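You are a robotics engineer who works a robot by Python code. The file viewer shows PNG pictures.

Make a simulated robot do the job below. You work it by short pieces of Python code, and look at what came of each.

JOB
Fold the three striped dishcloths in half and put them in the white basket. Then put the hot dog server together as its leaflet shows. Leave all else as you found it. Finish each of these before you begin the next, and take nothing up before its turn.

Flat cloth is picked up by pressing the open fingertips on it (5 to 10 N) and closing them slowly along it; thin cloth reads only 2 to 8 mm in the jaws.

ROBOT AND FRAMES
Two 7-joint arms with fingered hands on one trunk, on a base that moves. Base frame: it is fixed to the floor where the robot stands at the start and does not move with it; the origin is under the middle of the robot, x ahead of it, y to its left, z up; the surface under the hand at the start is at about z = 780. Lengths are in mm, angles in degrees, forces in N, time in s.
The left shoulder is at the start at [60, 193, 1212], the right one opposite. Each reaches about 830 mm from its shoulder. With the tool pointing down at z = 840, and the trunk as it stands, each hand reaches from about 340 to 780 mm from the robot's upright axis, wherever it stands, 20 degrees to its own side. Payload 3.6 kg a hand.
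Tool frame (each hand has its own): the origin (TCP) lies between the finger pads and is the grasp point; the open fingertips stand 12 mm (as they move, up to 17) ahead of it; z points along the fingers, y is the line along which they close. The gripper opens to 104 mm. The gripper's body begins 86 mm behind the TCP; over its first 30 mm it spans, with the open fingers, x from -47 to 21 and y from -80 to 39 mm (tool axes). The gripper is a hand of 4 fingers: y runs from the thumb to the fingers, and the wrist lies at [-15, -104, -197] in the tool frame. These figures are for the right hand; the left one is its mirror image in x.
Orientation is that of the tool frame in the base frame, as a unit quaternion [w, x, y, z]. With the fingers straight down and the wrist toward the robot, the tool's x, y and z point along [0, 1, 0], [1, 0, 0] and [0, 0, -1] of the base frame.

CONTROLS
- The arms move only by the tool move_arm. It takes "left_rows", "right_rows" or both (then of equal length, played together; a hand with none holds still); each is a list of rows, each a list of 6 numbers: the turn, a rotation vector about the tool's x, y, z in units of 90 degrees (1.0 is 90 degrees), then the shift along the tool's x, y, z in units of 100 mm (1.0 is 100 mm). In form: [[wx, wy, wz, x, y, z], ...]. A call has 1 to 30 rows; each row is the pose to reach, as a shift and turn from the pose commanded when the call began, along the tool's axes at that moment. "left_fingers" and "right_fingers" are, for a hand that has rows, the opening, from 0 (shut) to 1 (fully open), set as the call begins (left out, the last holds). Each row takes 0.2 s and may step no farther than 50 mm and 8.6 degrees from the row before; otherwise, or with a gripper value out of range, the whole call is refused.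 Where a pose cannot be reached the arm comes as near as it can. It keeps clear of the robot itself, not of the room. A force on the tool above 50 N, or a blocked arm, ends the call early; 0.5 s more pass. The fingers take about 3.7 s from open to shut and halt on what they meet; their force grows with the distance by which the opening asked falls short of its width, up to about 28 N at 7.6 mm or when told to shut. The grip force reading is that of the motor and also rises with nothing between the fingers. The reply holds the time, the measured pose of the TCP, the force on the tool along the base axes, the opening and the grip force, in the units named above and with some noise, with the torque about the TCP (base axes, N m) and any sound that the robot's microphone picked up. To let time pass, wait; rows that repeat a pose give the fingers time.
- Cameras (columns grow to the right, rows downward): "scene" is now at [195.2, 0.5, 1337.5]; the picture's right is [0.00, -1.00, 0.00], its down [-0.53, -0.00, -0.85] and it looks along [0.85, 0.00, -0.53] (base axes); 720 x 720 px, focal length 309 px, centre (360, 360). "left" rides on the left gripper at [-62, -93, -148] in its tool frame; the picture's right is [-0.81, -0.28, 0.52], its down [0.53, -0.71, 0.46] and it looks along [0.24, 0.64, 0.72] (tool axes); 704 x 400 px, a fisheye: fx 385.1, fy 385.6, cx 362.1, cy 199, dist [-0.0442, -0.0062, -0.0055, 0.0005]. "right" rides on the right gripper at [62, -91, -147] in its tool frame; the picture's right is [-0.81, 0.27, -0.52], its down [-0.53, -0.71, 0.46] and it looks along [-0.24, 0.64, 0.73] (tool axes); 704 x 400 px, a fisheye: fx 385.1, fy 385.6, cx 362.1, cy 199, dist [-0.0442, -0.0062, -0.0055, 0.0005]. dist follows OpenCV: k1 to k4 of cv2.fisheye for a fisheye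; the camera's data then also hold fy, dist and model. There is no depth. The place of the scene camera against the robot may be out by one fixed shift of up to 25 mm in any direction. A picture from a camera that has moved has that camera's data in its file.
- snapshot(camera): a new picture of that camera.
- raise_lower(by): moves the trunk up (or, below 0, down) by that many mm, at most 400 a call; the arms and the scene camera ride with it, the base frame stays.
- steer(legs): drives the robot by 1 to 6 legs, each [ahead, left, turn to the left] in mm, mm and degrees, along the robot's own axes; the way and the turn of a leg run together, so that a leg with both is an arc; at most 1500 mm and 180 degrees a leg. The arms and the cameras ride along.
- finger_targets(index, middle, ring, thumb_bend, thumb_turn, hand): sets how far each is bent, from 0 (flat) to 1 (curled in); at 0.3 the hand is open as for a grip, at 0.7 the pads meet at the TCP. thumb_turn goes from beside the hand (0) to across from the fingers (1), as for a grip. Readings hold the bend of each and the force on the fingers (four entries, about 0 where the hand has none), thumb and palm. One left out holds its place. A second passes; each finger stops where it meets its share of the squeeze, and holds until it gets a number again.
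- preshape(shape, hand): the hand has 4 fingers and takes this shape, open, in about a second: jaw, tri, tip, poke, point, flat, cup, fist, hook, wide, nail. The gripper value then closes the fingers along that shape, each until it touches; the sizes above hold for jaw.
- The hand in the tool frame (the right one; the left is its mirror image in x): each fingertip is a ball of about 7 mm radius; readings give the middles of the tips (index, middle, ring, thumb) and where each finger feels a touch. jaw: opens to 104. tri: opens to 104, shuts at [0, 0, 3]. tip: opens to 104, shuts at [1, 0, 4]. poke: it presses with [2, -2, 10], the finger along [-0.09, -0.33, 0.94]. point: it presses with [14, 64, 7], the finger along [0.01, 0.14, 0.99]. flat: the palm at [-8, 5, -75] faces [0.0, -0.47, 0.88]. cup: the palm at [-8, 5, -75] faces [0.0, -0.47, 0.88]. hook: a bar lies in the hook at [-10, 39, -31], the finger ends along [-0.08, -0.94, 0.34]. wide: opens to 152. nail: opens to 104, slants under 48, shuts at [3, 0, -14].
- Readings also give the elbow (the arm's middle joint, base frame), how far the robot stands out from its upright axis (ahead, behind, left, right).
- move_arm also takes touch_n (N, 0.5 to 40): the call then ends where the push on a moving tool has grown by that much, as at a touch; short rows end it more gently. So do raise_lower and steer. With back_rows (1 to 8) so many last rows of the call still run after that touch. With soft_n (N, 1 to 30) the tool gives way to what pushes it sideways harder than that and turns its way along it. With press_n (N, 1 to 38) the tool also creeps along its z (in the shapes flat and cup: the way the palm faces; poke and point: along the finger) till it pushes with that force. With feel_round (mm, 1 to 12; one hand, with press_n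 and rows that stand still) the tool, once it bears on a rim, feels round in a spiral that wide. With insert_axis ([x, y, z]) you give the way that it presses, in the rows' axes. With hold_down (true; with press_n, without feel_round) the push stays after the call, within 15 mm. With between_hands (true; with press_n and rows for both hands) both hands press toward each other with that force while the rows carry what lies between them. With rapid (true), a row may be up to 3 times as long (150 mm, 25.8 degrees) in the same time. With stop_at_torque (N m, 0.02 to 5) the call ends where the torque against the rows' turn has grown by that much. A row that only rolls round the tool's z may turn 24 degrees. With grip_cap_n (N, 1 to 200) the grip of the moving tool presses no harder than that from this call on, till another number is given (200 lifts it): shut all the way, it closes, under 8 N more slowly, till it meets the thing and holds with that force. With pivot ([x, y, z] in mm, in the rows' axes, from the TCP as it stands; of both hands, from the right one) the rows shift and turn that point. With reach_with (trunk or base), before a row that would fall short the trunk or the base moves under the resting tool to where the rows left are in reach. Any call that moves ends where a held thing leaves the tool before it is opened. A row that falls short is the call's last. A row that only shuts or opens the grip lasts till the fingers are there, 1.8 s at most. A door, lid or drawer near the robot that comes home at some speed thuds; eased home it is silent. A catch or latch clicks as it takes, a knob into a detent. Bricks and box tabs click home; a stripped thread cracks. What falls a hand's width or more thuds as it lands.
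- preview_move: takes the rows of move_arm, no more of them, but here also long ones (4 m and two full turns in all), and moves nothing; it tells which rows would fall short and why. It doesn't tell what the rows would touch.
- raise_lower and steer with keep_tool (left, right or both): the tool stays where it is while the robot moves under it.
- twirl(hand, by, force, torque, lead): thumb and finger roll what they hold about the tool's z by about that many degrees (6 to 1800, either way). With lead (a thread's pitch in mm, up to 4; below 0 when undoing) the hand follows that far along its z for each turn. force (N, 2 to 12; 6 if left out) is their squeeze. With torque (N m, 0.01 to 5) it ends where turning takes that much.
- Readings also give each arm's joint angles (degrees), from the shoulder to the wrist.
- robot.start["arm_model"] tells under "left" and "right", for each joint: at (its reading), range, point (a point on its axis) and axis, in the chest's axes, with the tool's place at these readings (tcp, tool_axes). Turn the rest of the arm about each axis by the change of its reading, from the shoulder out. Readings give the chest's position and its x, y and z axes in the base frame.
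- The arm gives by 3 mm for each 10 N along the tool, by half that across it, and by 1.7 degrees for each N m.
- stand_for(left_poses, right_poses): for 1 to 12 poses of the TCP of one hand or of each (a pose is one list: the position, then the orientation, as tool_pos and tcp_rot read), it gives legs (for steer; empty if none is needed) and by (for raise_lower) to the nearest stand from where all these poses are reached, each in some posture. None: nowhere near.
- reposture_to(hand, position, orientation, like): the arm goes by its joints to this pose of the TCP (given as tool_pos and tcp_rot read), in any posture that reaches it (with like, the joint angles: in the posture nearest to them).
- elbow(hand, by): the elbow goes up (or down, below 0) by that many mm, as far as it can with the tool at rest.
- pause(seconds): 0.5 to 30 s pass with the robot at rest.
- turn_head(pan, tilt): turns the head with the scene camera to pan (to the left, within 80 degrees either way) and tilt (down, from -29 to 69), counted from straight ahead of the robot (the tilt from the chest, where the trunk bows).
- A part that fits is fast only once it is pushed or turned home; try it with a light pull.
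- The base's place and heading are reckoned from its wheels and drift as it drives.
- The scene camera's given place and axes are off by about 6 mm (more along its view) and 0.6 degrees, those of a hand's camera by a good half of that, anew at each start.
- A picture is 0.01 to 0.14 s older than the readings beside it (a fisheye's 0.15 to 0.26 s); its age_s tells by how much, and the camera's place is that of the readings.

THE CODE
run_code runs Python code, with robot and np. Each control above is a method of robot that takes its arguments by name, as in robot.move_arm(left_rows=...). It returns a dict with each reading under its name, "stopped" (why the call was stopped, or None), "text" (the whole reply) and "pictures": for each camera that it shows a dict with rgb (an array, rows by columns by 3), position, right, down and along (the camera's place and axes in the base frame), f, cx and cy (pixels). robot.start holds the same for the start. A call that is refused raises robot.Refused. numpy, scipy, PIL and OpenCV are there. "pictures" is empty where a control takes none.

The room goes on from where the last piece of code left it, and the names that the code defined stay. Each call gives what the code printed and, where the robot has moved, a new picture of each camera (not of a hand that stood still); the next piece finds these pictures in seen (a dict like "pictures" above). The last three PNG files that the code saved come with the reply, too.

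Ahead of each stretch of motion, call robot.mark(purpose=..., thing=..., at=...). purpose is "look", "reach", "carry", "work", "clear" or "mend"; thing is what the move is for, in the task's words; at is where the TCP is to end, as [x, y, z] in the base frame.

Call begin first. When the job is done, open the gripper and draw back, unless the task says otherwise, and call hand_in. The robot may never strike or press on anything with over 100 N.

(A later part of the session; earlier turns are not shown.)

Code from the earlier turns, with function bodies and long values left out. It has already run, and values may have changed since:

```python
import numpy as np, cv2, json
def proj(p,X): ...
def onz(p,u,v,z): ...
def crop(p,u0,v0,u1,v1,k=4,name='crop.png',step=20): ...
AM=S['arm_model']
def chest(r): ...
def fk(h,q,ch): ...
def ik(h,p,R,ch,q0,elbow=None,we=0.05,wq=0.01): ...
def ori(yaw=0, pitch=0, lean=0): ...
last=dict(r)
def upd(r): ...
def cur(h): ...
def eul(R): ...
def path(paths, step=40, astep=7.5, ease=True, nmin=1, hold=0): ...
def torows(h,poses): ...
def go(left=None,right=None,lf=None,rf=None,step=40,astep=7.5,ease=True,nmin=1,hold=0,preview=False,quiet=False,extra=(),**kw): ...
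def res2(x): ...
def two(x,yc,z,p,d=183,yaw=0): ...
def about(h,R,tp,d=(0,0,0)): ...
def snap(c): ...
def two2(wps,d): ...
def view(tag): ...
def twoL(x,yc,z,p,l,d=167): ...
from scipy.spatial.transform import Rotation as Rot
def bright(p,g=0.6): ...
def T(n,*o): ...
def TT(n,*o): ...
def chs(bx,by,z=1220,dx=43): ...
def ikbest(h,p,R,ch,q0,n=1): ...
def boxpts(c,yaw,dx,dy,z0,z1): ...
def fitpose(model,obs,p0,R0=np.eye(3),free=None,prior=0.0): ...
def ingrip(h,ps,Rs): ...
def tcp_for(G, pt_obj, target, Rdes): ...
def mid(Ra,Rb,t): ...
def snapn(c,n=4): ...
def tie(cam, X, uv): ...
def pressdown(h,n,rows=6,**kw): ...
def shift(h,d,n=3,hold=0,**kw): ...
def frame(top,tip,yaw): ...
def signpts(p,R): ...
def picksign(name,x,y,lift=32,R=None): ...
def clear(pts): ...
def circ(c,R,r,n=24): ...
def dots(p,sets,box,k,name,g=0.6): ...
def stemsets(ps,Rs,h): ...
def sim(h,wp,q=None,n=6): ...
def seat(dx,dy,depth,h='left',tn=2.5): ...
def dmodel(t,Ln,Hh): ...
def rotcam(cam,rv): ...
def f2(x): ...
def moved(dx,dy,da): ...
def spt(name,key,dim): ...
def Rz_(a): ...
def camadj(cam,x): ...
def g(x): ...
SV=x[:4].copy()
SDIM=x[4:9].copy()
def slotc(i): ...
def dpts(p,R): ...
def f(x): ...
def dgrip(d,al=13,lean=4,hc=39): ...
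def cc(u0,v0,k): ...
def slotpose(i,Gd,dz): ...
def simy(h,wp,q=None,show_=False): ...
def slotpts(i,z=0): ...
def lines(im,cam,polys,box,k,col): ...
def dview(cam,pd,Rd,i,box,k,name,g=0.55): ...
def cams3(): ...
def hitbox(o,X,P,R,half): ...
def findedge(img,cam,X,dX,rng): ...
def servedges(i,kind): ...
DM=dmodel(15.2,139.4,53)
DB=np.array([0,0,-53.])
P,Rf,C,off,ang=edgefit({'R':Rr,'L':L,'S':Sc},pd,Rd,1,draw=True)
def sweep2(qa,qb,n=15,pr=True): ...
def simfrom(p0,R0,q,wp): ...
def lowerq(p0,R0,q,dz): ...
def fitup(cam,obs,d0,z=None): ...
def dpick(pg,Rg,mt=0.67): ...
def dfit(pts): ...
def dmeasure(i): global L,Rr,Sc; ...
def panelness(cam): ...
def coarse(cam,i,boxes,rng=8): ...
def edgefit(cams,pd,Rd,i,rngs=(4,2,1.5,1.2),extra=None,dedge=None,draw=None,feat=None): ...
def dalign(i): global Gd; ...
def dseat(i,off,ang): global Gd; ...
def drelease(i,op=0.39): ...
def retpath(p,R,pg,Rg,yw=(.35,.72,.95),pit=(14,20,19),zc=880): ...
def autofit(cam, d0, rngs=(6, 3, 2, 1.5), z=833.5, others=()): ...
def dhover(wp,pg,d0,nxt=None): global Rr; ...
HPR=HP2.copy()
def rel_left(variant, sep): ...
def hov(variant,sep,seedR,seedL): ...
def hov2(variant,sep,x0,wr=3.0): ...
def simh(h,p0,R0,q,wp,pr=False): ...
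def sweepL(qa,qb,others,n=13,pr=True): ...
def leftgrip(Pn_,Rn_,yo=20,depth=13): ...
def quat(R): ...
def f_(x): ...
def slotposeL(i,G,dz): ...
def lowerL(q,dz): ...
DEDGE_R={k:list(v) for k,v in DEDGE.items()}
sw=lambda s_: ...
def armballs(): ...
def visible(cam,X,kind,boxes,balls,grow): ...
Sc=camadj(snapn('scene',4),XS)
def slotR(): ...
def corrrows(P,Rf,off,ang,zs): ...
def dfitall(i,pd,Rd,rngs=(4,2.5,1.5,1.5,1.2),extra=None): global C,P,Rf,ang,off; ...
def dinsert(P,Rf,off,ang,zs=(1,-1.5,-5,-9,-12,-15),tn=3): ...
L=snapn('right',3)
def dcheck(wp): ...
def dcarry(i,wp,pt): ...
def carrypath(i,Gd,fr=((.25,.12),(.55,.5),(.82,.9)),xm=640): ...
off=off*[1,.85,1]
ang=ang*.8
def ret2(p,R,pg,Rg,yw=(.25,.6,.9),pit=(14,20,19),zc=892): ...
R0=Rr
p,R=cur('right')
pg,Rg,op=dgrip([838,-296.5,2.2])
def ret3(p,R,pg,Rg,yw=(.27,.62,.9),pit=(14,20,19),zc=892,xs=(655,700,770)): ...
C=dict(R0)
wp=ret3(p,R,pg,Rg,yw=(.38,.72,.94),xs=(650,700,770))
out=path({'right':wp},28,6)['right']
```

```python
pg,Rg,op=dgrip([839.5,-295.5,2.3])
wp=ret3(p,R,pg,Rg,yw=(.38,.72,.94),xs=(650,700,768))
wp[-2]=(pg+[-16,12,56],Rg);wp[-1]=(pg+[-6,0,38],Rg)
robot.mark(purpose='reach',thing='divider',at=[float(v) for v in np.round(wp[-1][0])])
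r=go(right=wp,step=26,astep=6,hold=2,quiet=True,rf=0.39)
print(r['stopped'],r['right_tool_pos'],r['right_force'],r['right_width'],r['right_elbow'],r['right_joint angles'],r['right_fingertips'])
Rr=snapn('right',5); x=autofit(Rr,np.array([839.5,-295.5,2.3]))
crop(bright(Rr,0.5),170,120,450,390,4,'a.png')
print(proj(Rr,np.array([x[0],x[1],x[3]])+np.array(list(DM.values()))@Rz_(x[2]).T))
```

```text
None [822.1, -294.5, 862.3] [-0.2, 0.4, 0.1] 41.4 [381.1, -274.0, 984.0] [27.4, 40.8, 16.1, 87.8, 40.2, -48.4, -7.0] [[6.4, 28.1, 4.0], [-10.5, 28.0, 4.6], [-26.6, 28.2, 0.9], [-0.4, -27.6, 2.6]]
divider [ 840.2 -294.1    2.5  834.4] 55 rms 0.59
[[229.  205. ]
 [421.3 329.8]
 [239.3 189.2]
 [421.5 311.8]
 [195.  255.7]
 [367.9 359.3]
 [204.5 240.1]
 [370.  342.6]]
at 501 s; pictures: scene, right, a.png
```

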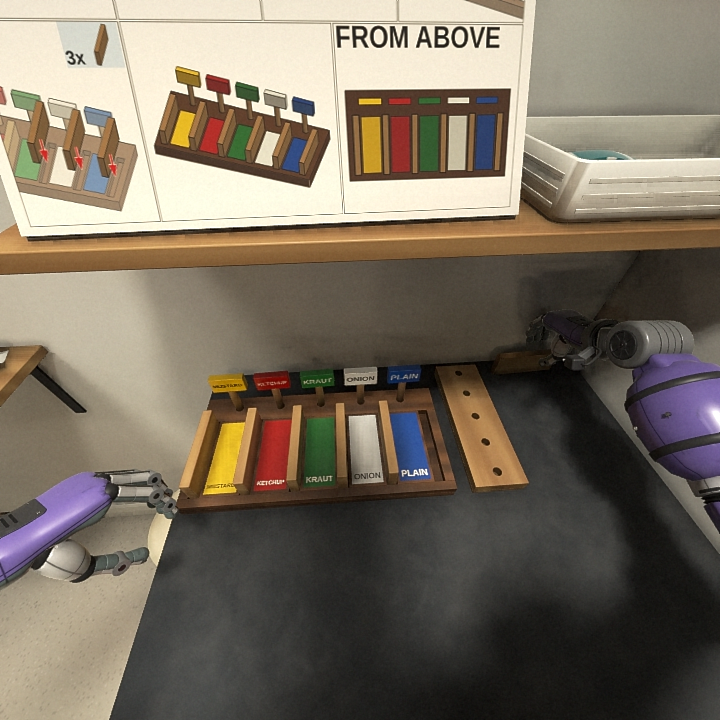

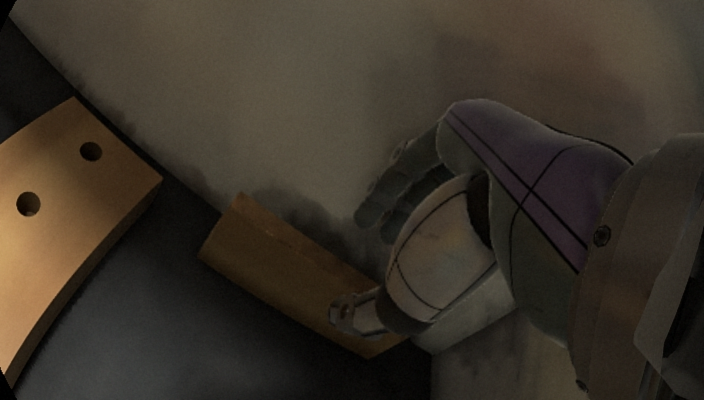

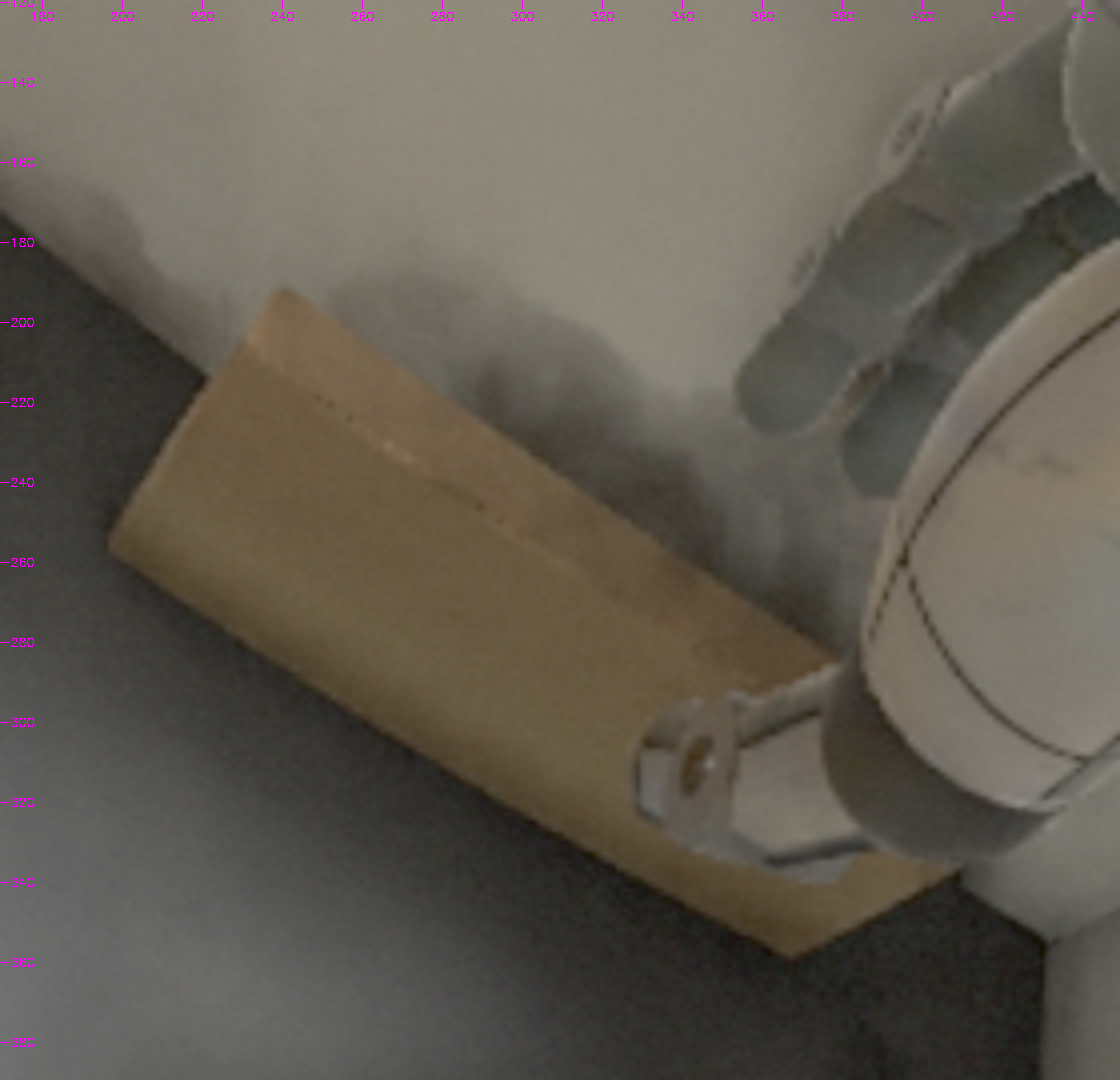

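```python
for uv in [(170,172.5),(195,193),(220,214),(411,339),(431,355),(431,385)]: print(uv,np.round(onz(Rr,*uv,780.5),1))
pg,Rg,op=dgrip([x[0]+0.3,x[1],x[2]]);print(pg)
T_=np.array(last['right_fingertips']);print(T_@Rg.T+pg)
K=np.array([[6,38,-32],[-27,41,-35],[6,31,-10],[-27,33,-12]]);print(K@Rg.T+pg)
```

```text
(170, 172.5) [ 875.1 -175.1  780.5]
(195, 193) [ 874.8 -198.9  780.5]
(220, 214) [ 873.6 -222.3  780.5]
(411, 339) [ 878.1 -405.   780.5]
(431, 355) [ 873.8 -430.   780.5]
(431, 385) [ 843.2 -431.5  780.5]
[ 830.4 -292.3  823.4]
[[ 858.1 -284.4  827.4]
 [ 858.9 -301.3  827.9]
 [ 858.7 -317.2  832.6]
 [ 804.8 -294.6  812.9]]
[[ 857.  -282.3  864.6]
 [ 860.4 -314.8  870.7]
 [ 856.8 -283.9  841.6]
 [ 859.5 -316.6  846.4]]
at 501 s; pictures: none, as the robot has not moved
```

```python
pg,Rg,op=dgrip([x[0],x[1],x[2]])
robot.mark(purpose='reach',thing='divider',at=[float(v) for v in np.round(pg)])
r=go(right=[(pg+[0,0,16],Rg),(pg,Rg)],step=12,quiet=True,touch_n=3);print(r['stopped'],r['right_tool_pos'],r['right_force'],r['right_finger forces'])
assert r['stopped'] is None and np.linalg.norm(r['right_force'])<2 and max(r['right_finger forces'])<0.5
r=upd(robot.finger_targets(index=0.8,middle=0.67,thumb_bend=0.8,hand='right'));print(r['right_force'],r['right_finger forces'],r['right_bend'],r['right_fingertips'],r['right_width'])
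```

```text
None [830.4, -291.7, 822.7] [-0.6, -0.1, 0.0] [0.0, 0.1, 0.0, 0.1, 0.0, 0.1]
[-0.4, 0.1, 0.0] [11.3, 7.0, 0.1, 0.0, 18.3, 0.0] [0.61, 0.6, 0.54, 0.65, 1.0] [[7.0, 18.4, 3.0], [-12.6, 18.3, 6.5], [-26.6, 28.2, 0.9], [3.5, -6.5, 1.6]] 10.9
at 504 s; pictures: scene, right
```

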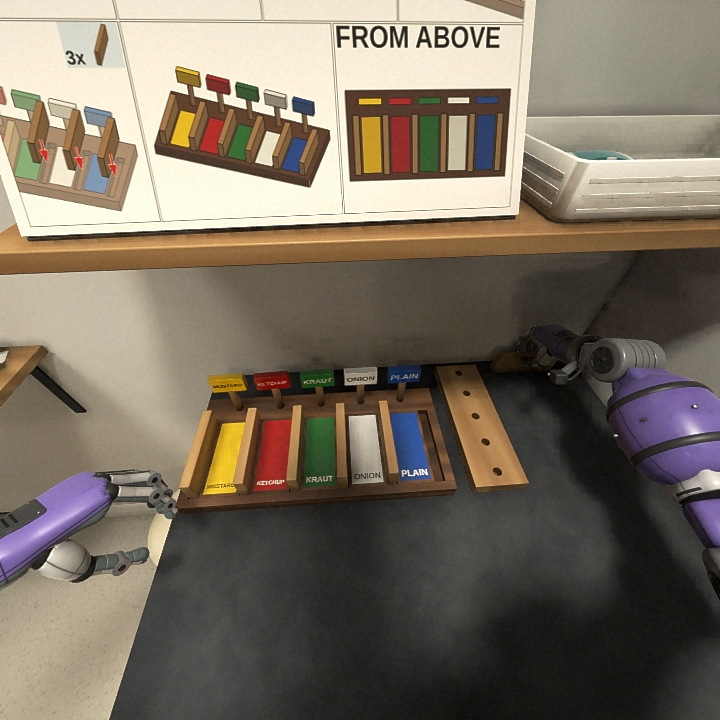

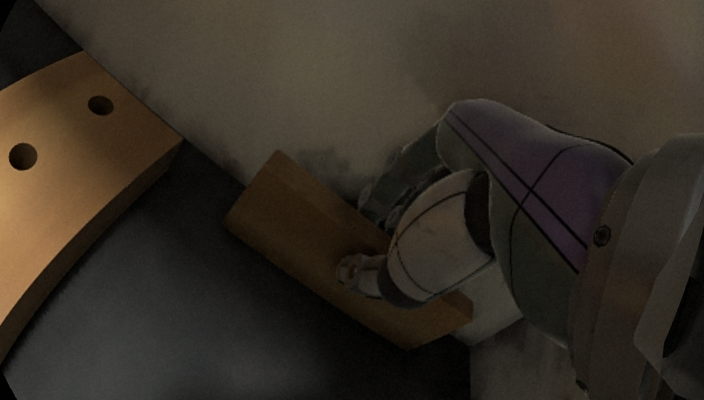

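```python
p,R=cur('right')
robot.mark(purpose='carry',thing='divider',at=[float(v) for v in np.round(p+[-40,10,52])])
r=go(right=[(p+[-10,0,26],R),(p+[-40,10,52],R)],step=20,hold=1,quiet=True);print(r['stopped'],r['right_tool_pos'],r['right_force'],r['right_finger forces'],r['right_elbow'])
Rr=snapn('right',5);crop(bright(Rr,0.5),200,125,490,375,4,'a.png');
```

```text
None [789.9, -282.4, 875.4] [-0.3, 0.2, -1.2] [11.4, 7.0, 0.1, 0.0, 18.7, 0.1] [348.0, -280.0, 980.0]
at 506 s; pictures: scene, right, a.png
```

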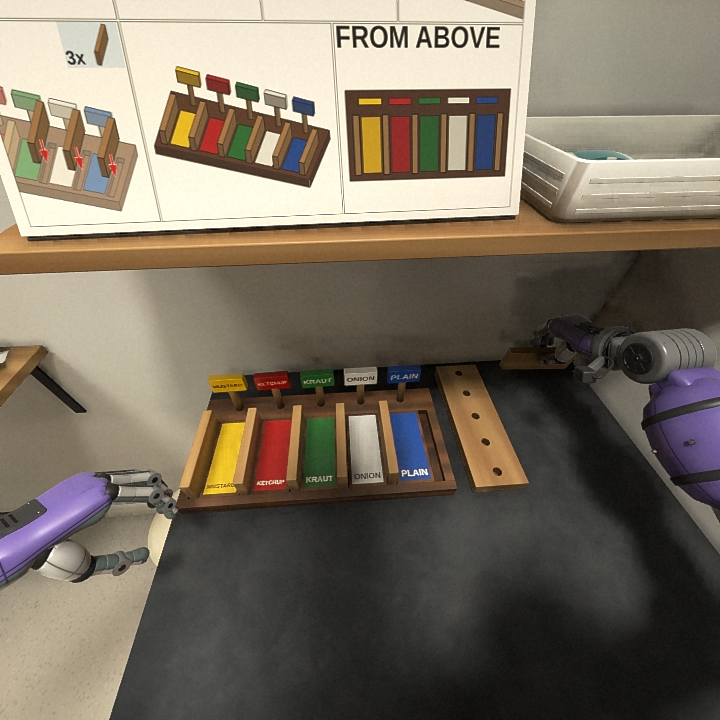

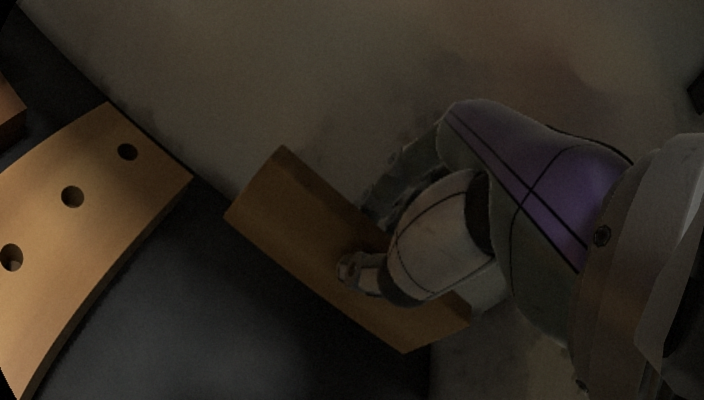

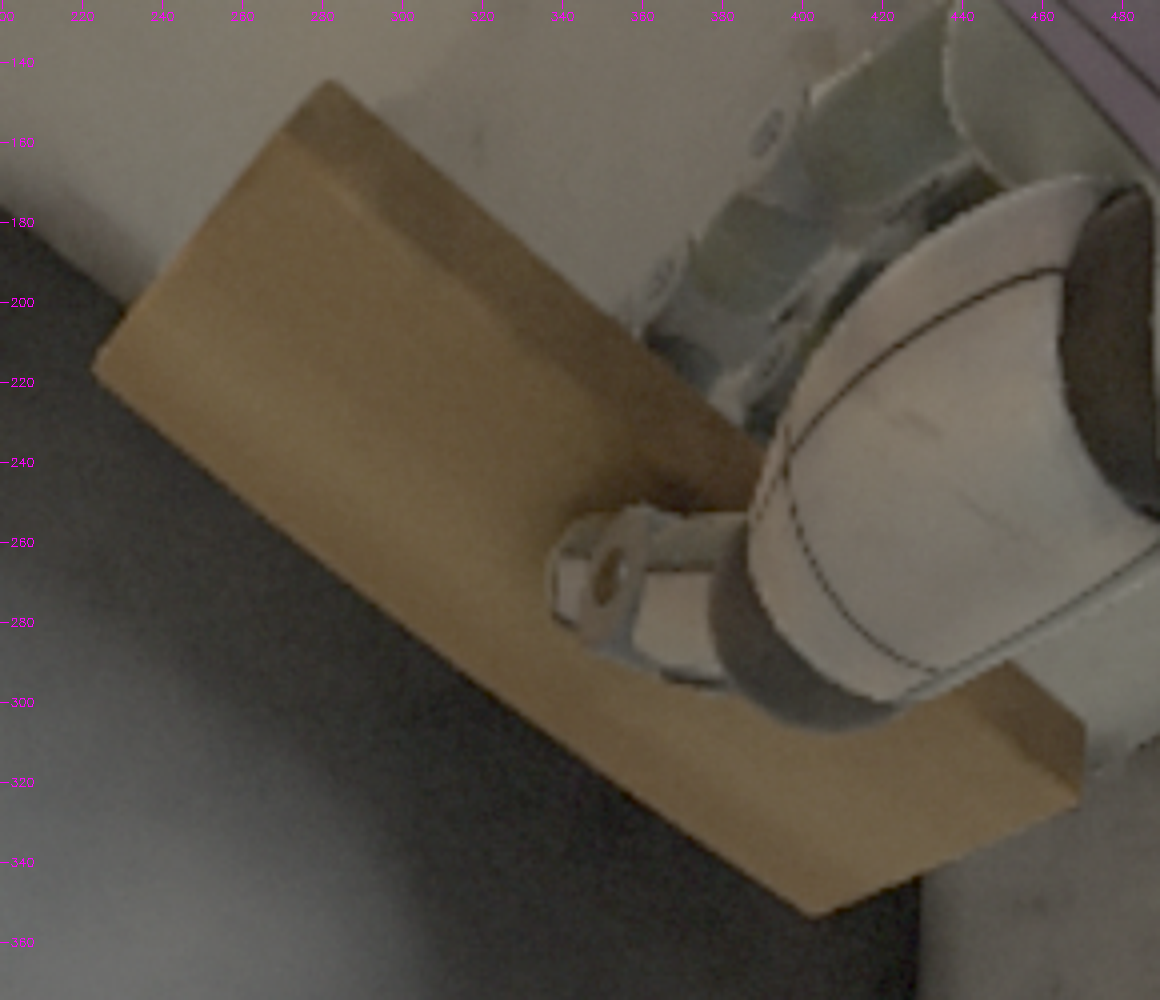

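```python
Gd=dfit(dict(tbl=(329,73),tfl=(277,133),bfl=(88,368),bfr=(813,920),tfr=(1083,803),tbr=(1088,720)))
pt,Rt=slotpose(6,Gd,7);print(pt,eul(Rt));p,R=cur('right')
def cp6(fr=((720,-240,880,.1),(665,-175,882,.42),(645,-100,878,.82))):
    return [((a,b,c),mid(R,Rt,s_)) for a,b,c,s_ in fr]+[(pt+[-4,-10,12],Rt),(pt,Rt)]
wp=cp6();q=dcheck(wp);simy('right',wp,show_=True)
```

```text
pos [ 797.4 -284.7  888.2] yaw,pitch,roll [-2.  -5.2  2.1] extra [] res [0.2, -0.3, -0.1, -0.3, -0.1, 0.5, 0.7, -0.5, -0.2, -0.0, -0.5, 0.6]
[656.2 -40.6 856.3] [94.3 11.8  5.9]
15 rows; elbow ymin -331 hand ymin -342 shelf 74.0 err 0.0 q [ 31.  48.  -8. 102.  93. -76. -73.] elb [ 396. -289. 1005.]
signs gap 24
[ 769. -271.  877.] [ 15.  40.  23. 104.  41. -51.  -4.] [ 328. -283.  979.]
[ 734. -251.  879.] [  7.  39.  26. 111.  44. -52.  -6.] [ 296. -287.  981.]
[ 712. -233.  880.] [  2.  39.  28. 115.  49. -51. -10.] [ 277. -293.  987.]
[ 695. -216.  881.] [ -2.  41.  29. 117.  56. -50. -17.] [ 266. -303.  998.]
[ 681. -200.  882.] [ -5.  43.  29. 118.  64. -49. -24.] [ 260. -311. 1008.]
[ 670. -185.  882.] [ -6.  44.  29. 118.  71. -50. -32.] [ 261. -317. 1015.]
[ 663. -170.  882.] [ -5.  46.  28. 118.  77. -52. -39.] [ 267. -322. 1020.]
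[ 657. -156.  882.] [ -4.  48.  26. 117.  82. -54. -46.] [ 276. -326. 1024.]
[ 652. -142.  881.] [ -2.  50.  23. 115.  87. -57. -52.] [ 288. -329. 1027.]
[ 648. -128.  880.] [  2.  51.  19. 114.  91. -60. -57.] [ 303. -331. 1029.]
[ 646. -113.  879.] [  6.  53.  15. 112.  94. -63. -62.] [ 320. -330. 1030.]
[645. -95. 878.] [ 13.  53.   9. 110.  95. -67. -66.] [ 341. -326. 1028.]
[647. -74. 875.] [ 21.  52.   1. 107.  95. -72. -69.] [ 365. -316. 1021.]
[652. -51. 869.] [ 29.  50.  -6. 104.  95. -77. -73.] [ 391. -298. 1012.]
[656. -41. 856.] [ 31.  48.  -8. 102.  93. -76. -73.] [ 396. -289. 1005.]
15 rows; elbow ymin -331 hand ymin -342 shelf 74.0 err 0.0 q [ 31.  48.  -8. 102.  93. -76. -73.] elb [ 396. -289. 1005.]
at 506 s; pictures: none, as the robot has not moved
```

```python
print(np.array(AM['right']['range']))
ch=chest(last);q0=np.array(last['right_joint angles']);a,B,pts=fk('right',q0,ch);print(np.round(pts,0))
for dz in (-20,-35,-50):
    q,e1,e2,pts2=ik('right',p,R,ch,q0,elbow=pts[3]+[0,-dz*1.0,dz],we=0.1);print(dz,np.round(q),np.round(pts2[3]),round(e1,1))
    simy('right',wp,q=q)
for fr in [((720,-235,880,.08),(665,-160,882,.35),(645,-85,878,.75)),((725,-230,875,.05),(675,-150,875,.3),(650,-80,872,.7))]:
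    w=cp6(fr);dcheck(w)
print(robot.preview_move(right_rows=torows('right',path({'right':wp},32,7)['right']))['text'])
```

```text
[[ -66.  170.]
 [ -23.  147.]
 [-147.  147.]
 [   2.  144.]
 [-164.  164.]
 [-115.  115.]
 [-172.  172.]]
[[ 284.  -10. 1213.]
 [ 298.  -77. 1213.]
 [ 304. -137. 1142.]
 [ 348. -281.  980.]
 [ 444. -298.  983.]
 [ 632. -293. 1034.]
 [ 677. -294. 1002.]]
-20 [ 22.  35.  24.  98.  38. -55.  -9.] [ 353. -259.  964.] 0.1
15 rows; elbow ymin -312 hand ymin -342 shelf 74.0 err 0.0 q [ 30.  44.  -5. 102.  90. -80. -73.] elb [ 393. -277.  991.]
-35 [ 24.  32.  27.  98.  37. -57. -13.] [ 358. -244.  955.] 0.1
15 rows; elbow ymin -298 hand ymin -342 shelf 74.0 err 0.0 q [ 30.  41.  -2. 102.  87. -83. -73.] elb [ 391. -266.  981.]
-50 [ 26.  29.  29.  98.  36. -59. -16.] [ 364. -229.  947.] 0.2
15 rows; elbow ymin -283 hand ymin -342 shelf 74.0 err 0.0 q [ 30.  38.   1. 102.  85. -86. -73.] elb [ 390. -255.  972.]
15 rows; elbow ymin -330 hand ymin -340 shelf 76.0 err 0.0 q [ 31.  48.  -9. 102.  93. -75. -73.] elb [ 397. -292. 1008.]
signs gap 24
16 rows; elbow ymin -328 hand ymin -338 shelf 80.0 err 0.0 q [ 31.  49. -10. 102.  94. -75. -73.] elb [ 398. -294. 1010.]
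signs gap 24
every row is in reach
right fingertips at the last pose, as now bent (base frame): [[648.0, -21.0, 857.0], [667.0, -21.0, 856.0], [681.0, -11.0, 864.0], [654.0, -46.0, 853.0]]
at 506 s; pictures: scene
```

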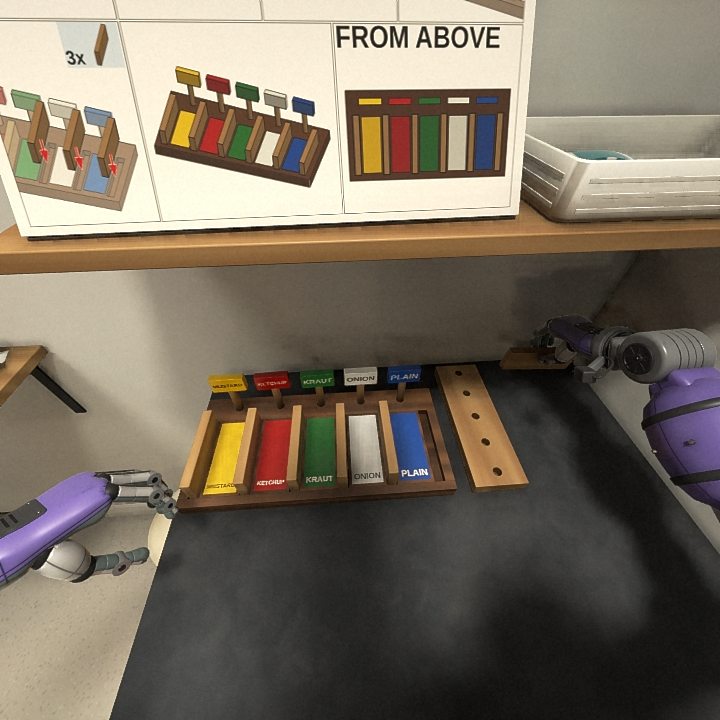

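```python
robot.mark(purpose='carry',thing='divider',at=[float(v) for v in np.round(pt)])
r=upd(robot.elbow(hand='right',by=-30));print(r['stopped'],r['right_elbow'],r['right_joint angles'],r['right_tool_pos'],r['right_finger forces'])
p,R=cur('right');wp=cp6();q=dcheck(wp)
dcarry(6,wp,pt)
```

```text
None [363.0, -232.0, 949.0] [25.6, 29.3, 28.4, 98.0, 36.0, -58.8, -15.7] [790.4, -282.5, 874.9] [11.4, 7.1, 0.0, 0.1, 18.7, 0.0]
15 rows; elbow ymin -286 hand ymin -343 shelf 74.0 err 0.0 q [ 30.  39.   0. 102.  85. -86. -73.] elb [ 390. -257.  974.]
signs gap 24
None [656.6, -40.6, 856.0] [-1.0, 0.6, -0.9] [11.6, 7.0, 0.0, 0.1, 18.7, 0.0] [391.0, -268.0, 983.0] [30.1, 41.4, -2.2, 101.9, 87.7, -82.8, -72.9]
predicted [ 0.3 -0.1  6.7]
Traceback (most recent call last):
  File "code286", line 14, in dcarry
    dmeasure(i)
    ~~~~~~~~^^^
  File "code250", line 25, in dmeasure
    Rr,L,Sc=cams3();p,R=cur('right');pd=p+R@Gd[0];Rd=R@Gd[1];print('predicted',pd+Rd@DB-slotc(i));dfitall(i,pd,Rd)
                                                                                                  ~~~~~~~^^^^^^^^^
  File "code281", line 10, in dfitall
    Rt_=coarse(Rr,i,[(pd,Rd)]+PLACED);Rt_['rgb']=bright(Rr,0.7)['rgb']
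  File "code251", line 19, in coarse
    sc_=np.minimum(np.linalg.norm(samp(U+[du,dv]+N)-samp(U+[du,dv]-N),axis=1),40).mean()
                                       ~^~~~~~~~
ValueError: operands could not be broadcast together with shapes (0,) (2,)
at 510 s; pictures: scene, right
```

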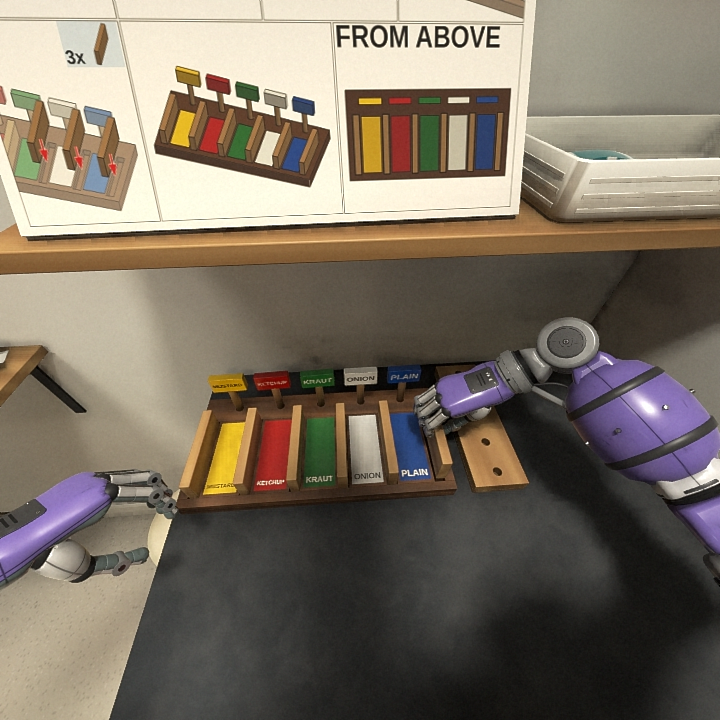

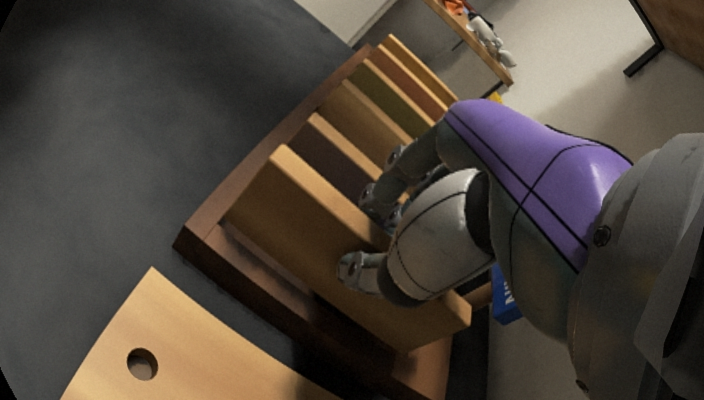

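```python
print(SV)
p,R=cur('right');pd=p+R@Gd[0];Rd=R@Gd[1]
dview(Rr,pd,Rd,6,(160,130,490,400),3,'a.png',g=0.55)
uv=np.array([proj(L,X) for X in dpts(pd,Rd)]);box=(int(uv[:,0].min()-25),max(0,int(uv[:,1].min()-15)),int(uv[:,0].max()+35),int(uv[:,1].max()+35));dview(L,pd,Rd,6,box,7,'b.png')
dview(Sc,pd,Rd,6,(385,385,475,505),8,'c.png');
```

```text
[659.9 167.7 808.4  -0.6]
at 510 s; pictures: a.png, b.png, c.png
```

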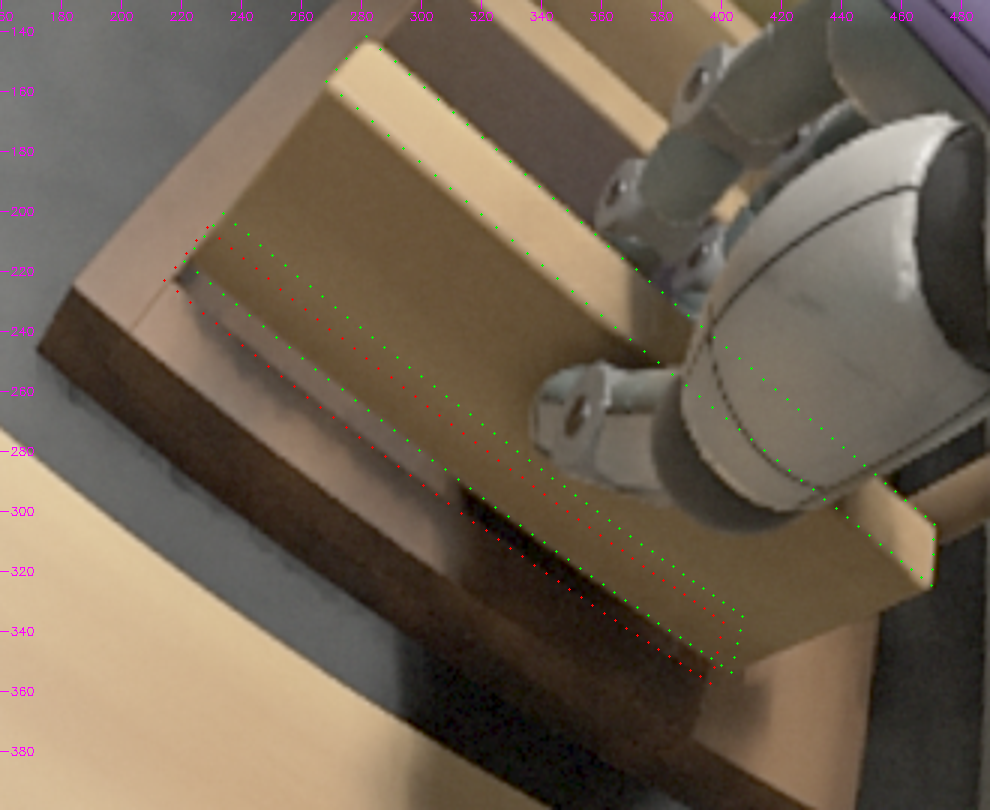

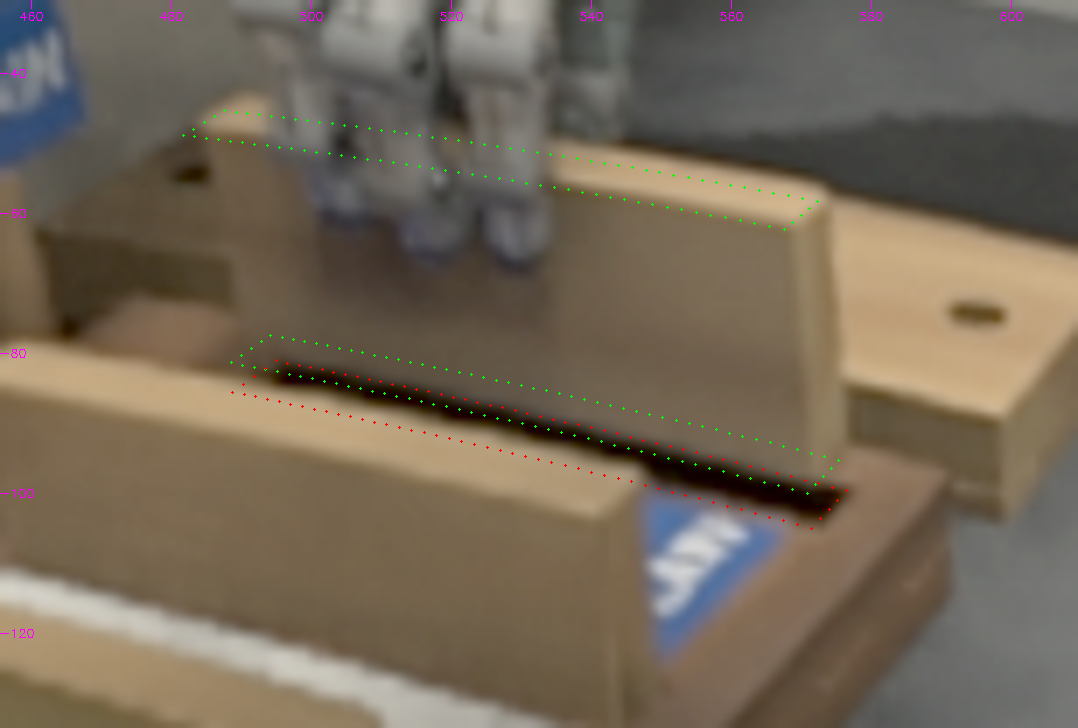

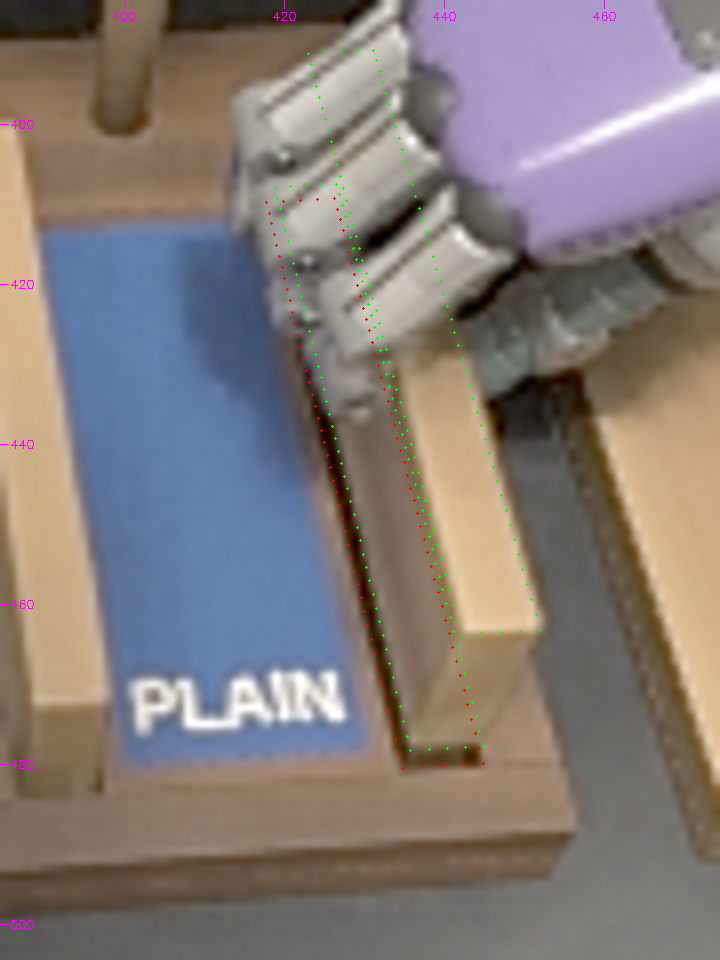

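```python
print(SDIM); print(DEDGE_R)
crop(bright(Rr,0.5),165,190,275,290,9,'a.png');crop(bright(Rr,0.4),340,290,470,400,8,'b.png');
def loc(X): return np.round(Rz_(SV[3]).T@(X-slotc(6)),1)
for k,cam,uv in [('R corner',Rr,(184,225)),('R seam',Rr,(203,240.5)),('R slot corner',Rr,(217,223)),('R far seam',Rr,(390.5,375)),('R far seam',Rr,(398,352)),('R back',Rr,(451,337)),('S corner',Sc,(456,488)),('S seam',Sc,(454,479.5)),('L corner',L,(591,97))]:
    print(k,loc(onz(cam,*uv,808.4)))
```

```text
[ 79.9 140.5  17.  132.7  53.1]
{'R': [('tbl', 'tbr'), ('bfl', 'bfr'), ('tfl', 'bfl'), ('tfr', 'bfr'), ('tfl', 'tbl'), ('tfr', 'tbr'), ('tfl', 'tfr')], 'L': [('tbl', 'tbr'), ('tfl', 'tfr'), ('tfl', 'tbl'), ('tfl', 'bfl'), ('tbr', 'tfr'), ('bbl', 'bbr'), ('bfl', 'bbl'), ('tbl', 'bbl')], 'S': [('tbl', 'tbr'), ('tfl', 'tfr'), ('tfl', 'tbl'), ('tbl', 'bbl'), ('tbr', 'tfr'), ('bfl', 'bbl')]}
R corner [-82.4 -23.    0. ]
R seam [-69.2 -22.7   0. ]
R slot corner [-69.1  -7.2   0. ]
R far seam [ 68.6 -23.3   0. ]
R far seam [70.6 -4.   0. ]
R back [120.9  38.3   0. ]
S corner [-84.6 -23.1   0. ]
S seam [-70.6 -23.8   0. ]
L corner [-85.8 -26.    0. ]
at 510 s; pictures: a.png, b.png
```

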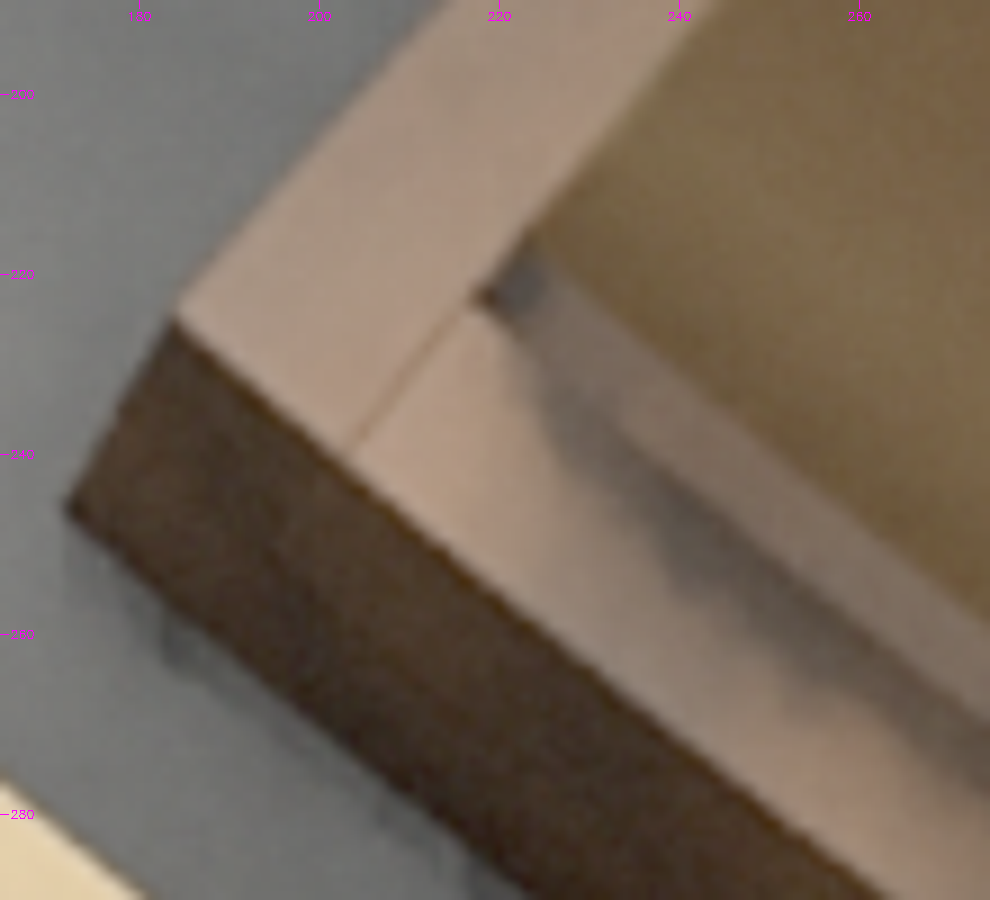

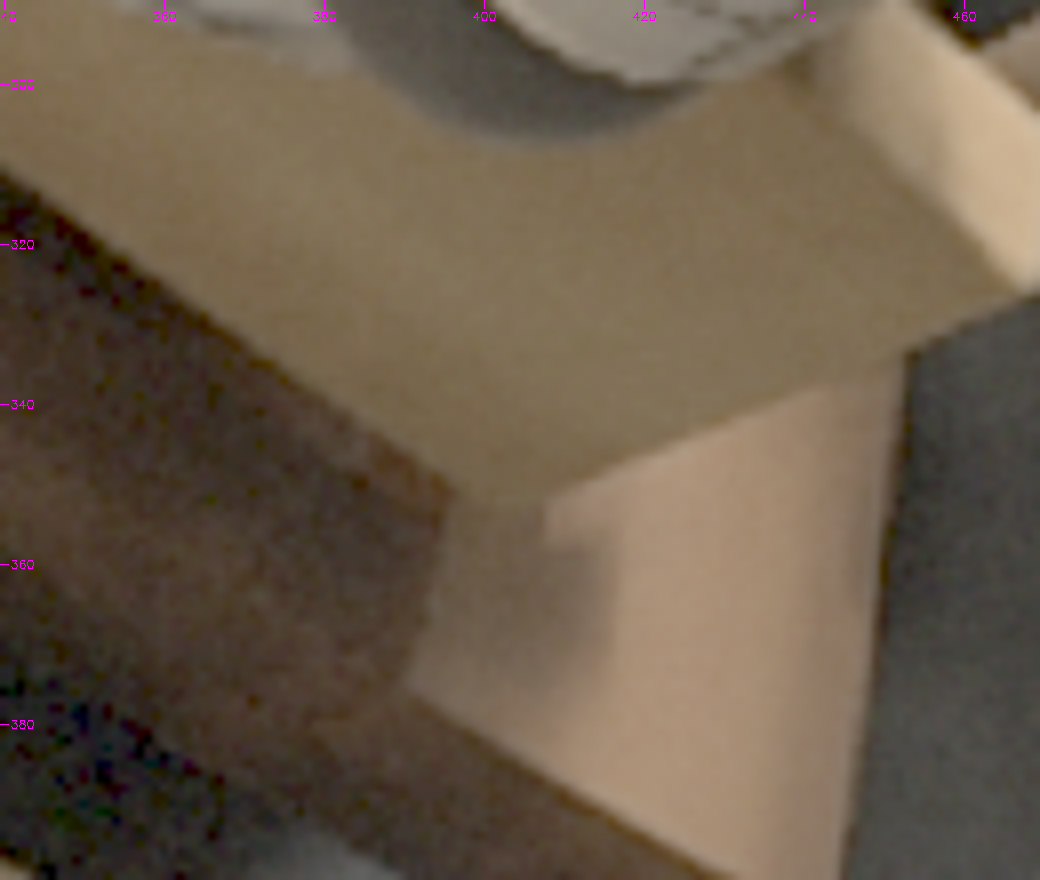

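```python
def W6(x_,y_): return slotc(6)+Rz_(SV[3])@np.array([x_,y_,0.])
def ex6(yb=-24.1,xf=-83.8):
    return {'R':[(W6(-82,yb),W6(-10,yb)),(W6(72,yb),W6(95,yb)),(W6(xf,yb+2),W6(xf,60)),(W6(70.25,-22),W6(70.25,-4)),(W6(-58,-8.5),W6(-35,-8.5))],
            'S':[(W6(-82,yb),W6(-55,yb)),(W6(xf,yb+2),W6(xf,120))],'L':[]}
def meas6(rngs=(4,2.5,1.5,1.5,1.2),new=True):
    global Rr,L,Sc,P,Rf,C,off,ang
    if new: Rr,L,Sc=cams3()
    p,R=cur('right');pd=p+R@Gd[0];Rd=R@Gd[1];print('predicted',pd+Rd@DB-slotc(6))
    Rt_=dict(Rr);Rt_['rgb']=bright(Rr,0.7)['rgb']
    P,Rf,C,off,ang=edgefit({'R':Rt_,'L':L,'S':Sc},pd,Rd,6,rngs=rngs,draw=True,feat=panelness(Rr),extra=ex6(),dedge=DEDGE_R)
    ang=np.degrees(Rot.from_matrix(Rf@slotR().T).as_rotvec());print('angles',np.round(ang,2))
meas6(new=False)
for k,cam,uv in [('R corner',C['R'],(184,225)),('R seam',C['R'],(203,240.5)),('R slot corner',C['R'],(216.7,222.7)),('R far seam',C['R'],(390.3,375)),('R far seam',C['R'],(395.3,352)),('R rim',C['R'],(250,251)),('S corner',C['S'],(456,488)),('S seam',C['S'],(454,479.5))]:
    print(k,loc(onz(cam,*uv,808.4)))
```

```text
predicted [ 0.3 -0.1  6.7]
R [(60, 0.63), (33, 0.15)] L [(61, 0.38), (44, 0.21)] S [(31, 0.33), (96, 0.37)] 
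bottom centre - slot [ 0.4 -1.3  7.8] rot about x,y,z [ 0.3 -0.2 -0.8]
angles [ 0.3 -0.2 -0.8]
R corner [-83.2 -24.1   0. ]
R seam [-69.9 -23.7   0. ]
R slot corner [-70.  -8.   0.]
R far seam [ 69.9 -23.7   0. ]
R far seam [69.7 -5.3  0. ]
R rim [-45.3  -8.5   0. ]
S corner [-84.5 -23.8   0. ]
S seam [-70.5 -24.5   0. ]
at 510 s; pictures: a.png, b.png, c.png
```

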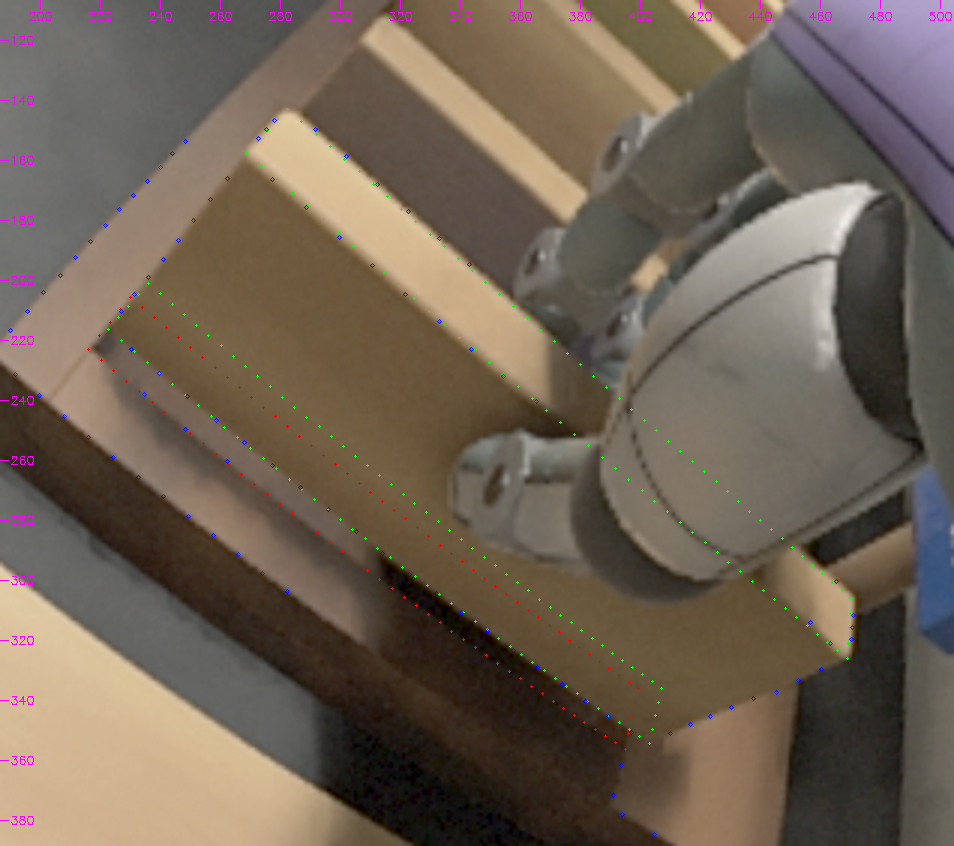

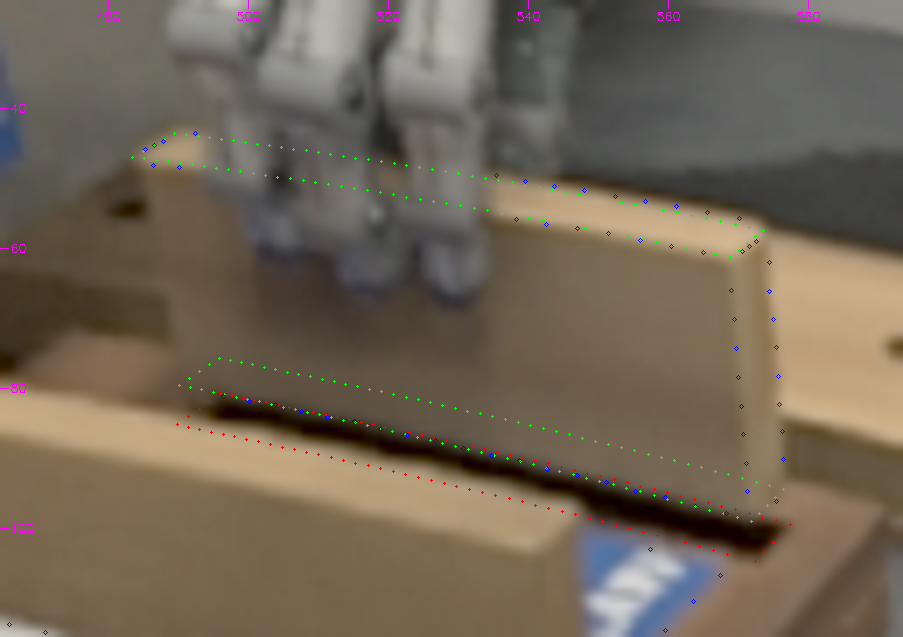

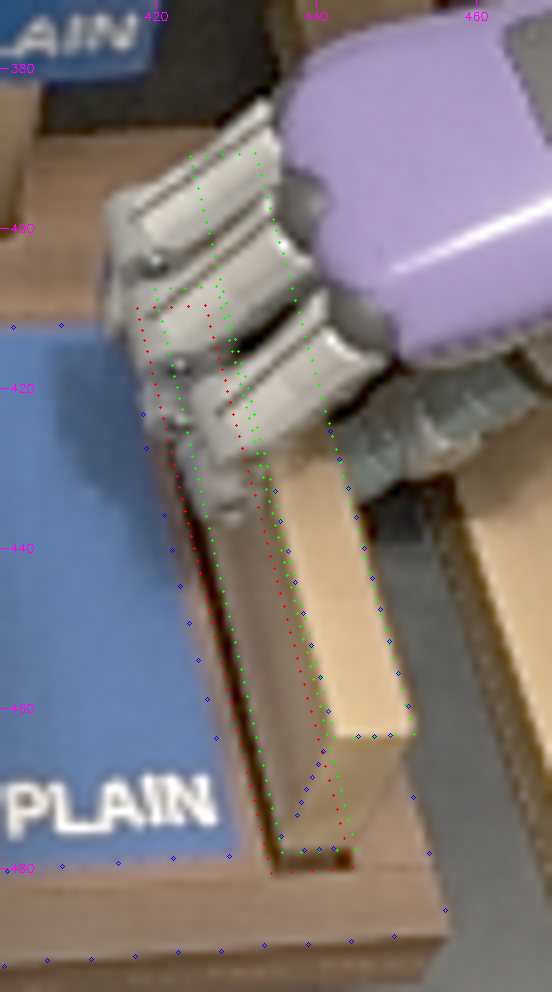

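```python
Gd=ingrip('right',P,Rf)
r=upd(robot.move_arm(right_rows=corrrows(P,Rf,off,ang,[5,3.5,3.5])));print(r['right_tool_pos'],r['right_force'])
meas6()
```

```text
[656.6, -38.5, 851.6] [-0.8, 0.4, -1.2]
predicted [0.3 0.8 3.4]
R [(61, 0.56), (33, 0.24)] L [(44, 0.45), (45, 0.22)] S [(31, 0.33), (95, 0.33)] 
bottom centre - slot [1.9 1.5 2.6] rot about x,y,z [ 0.6 -0.1  0.7]
angles [ 0.6 -0.1  0.7]
at 511 s; pictures: scene, right, a.png, b.png, c.png
```

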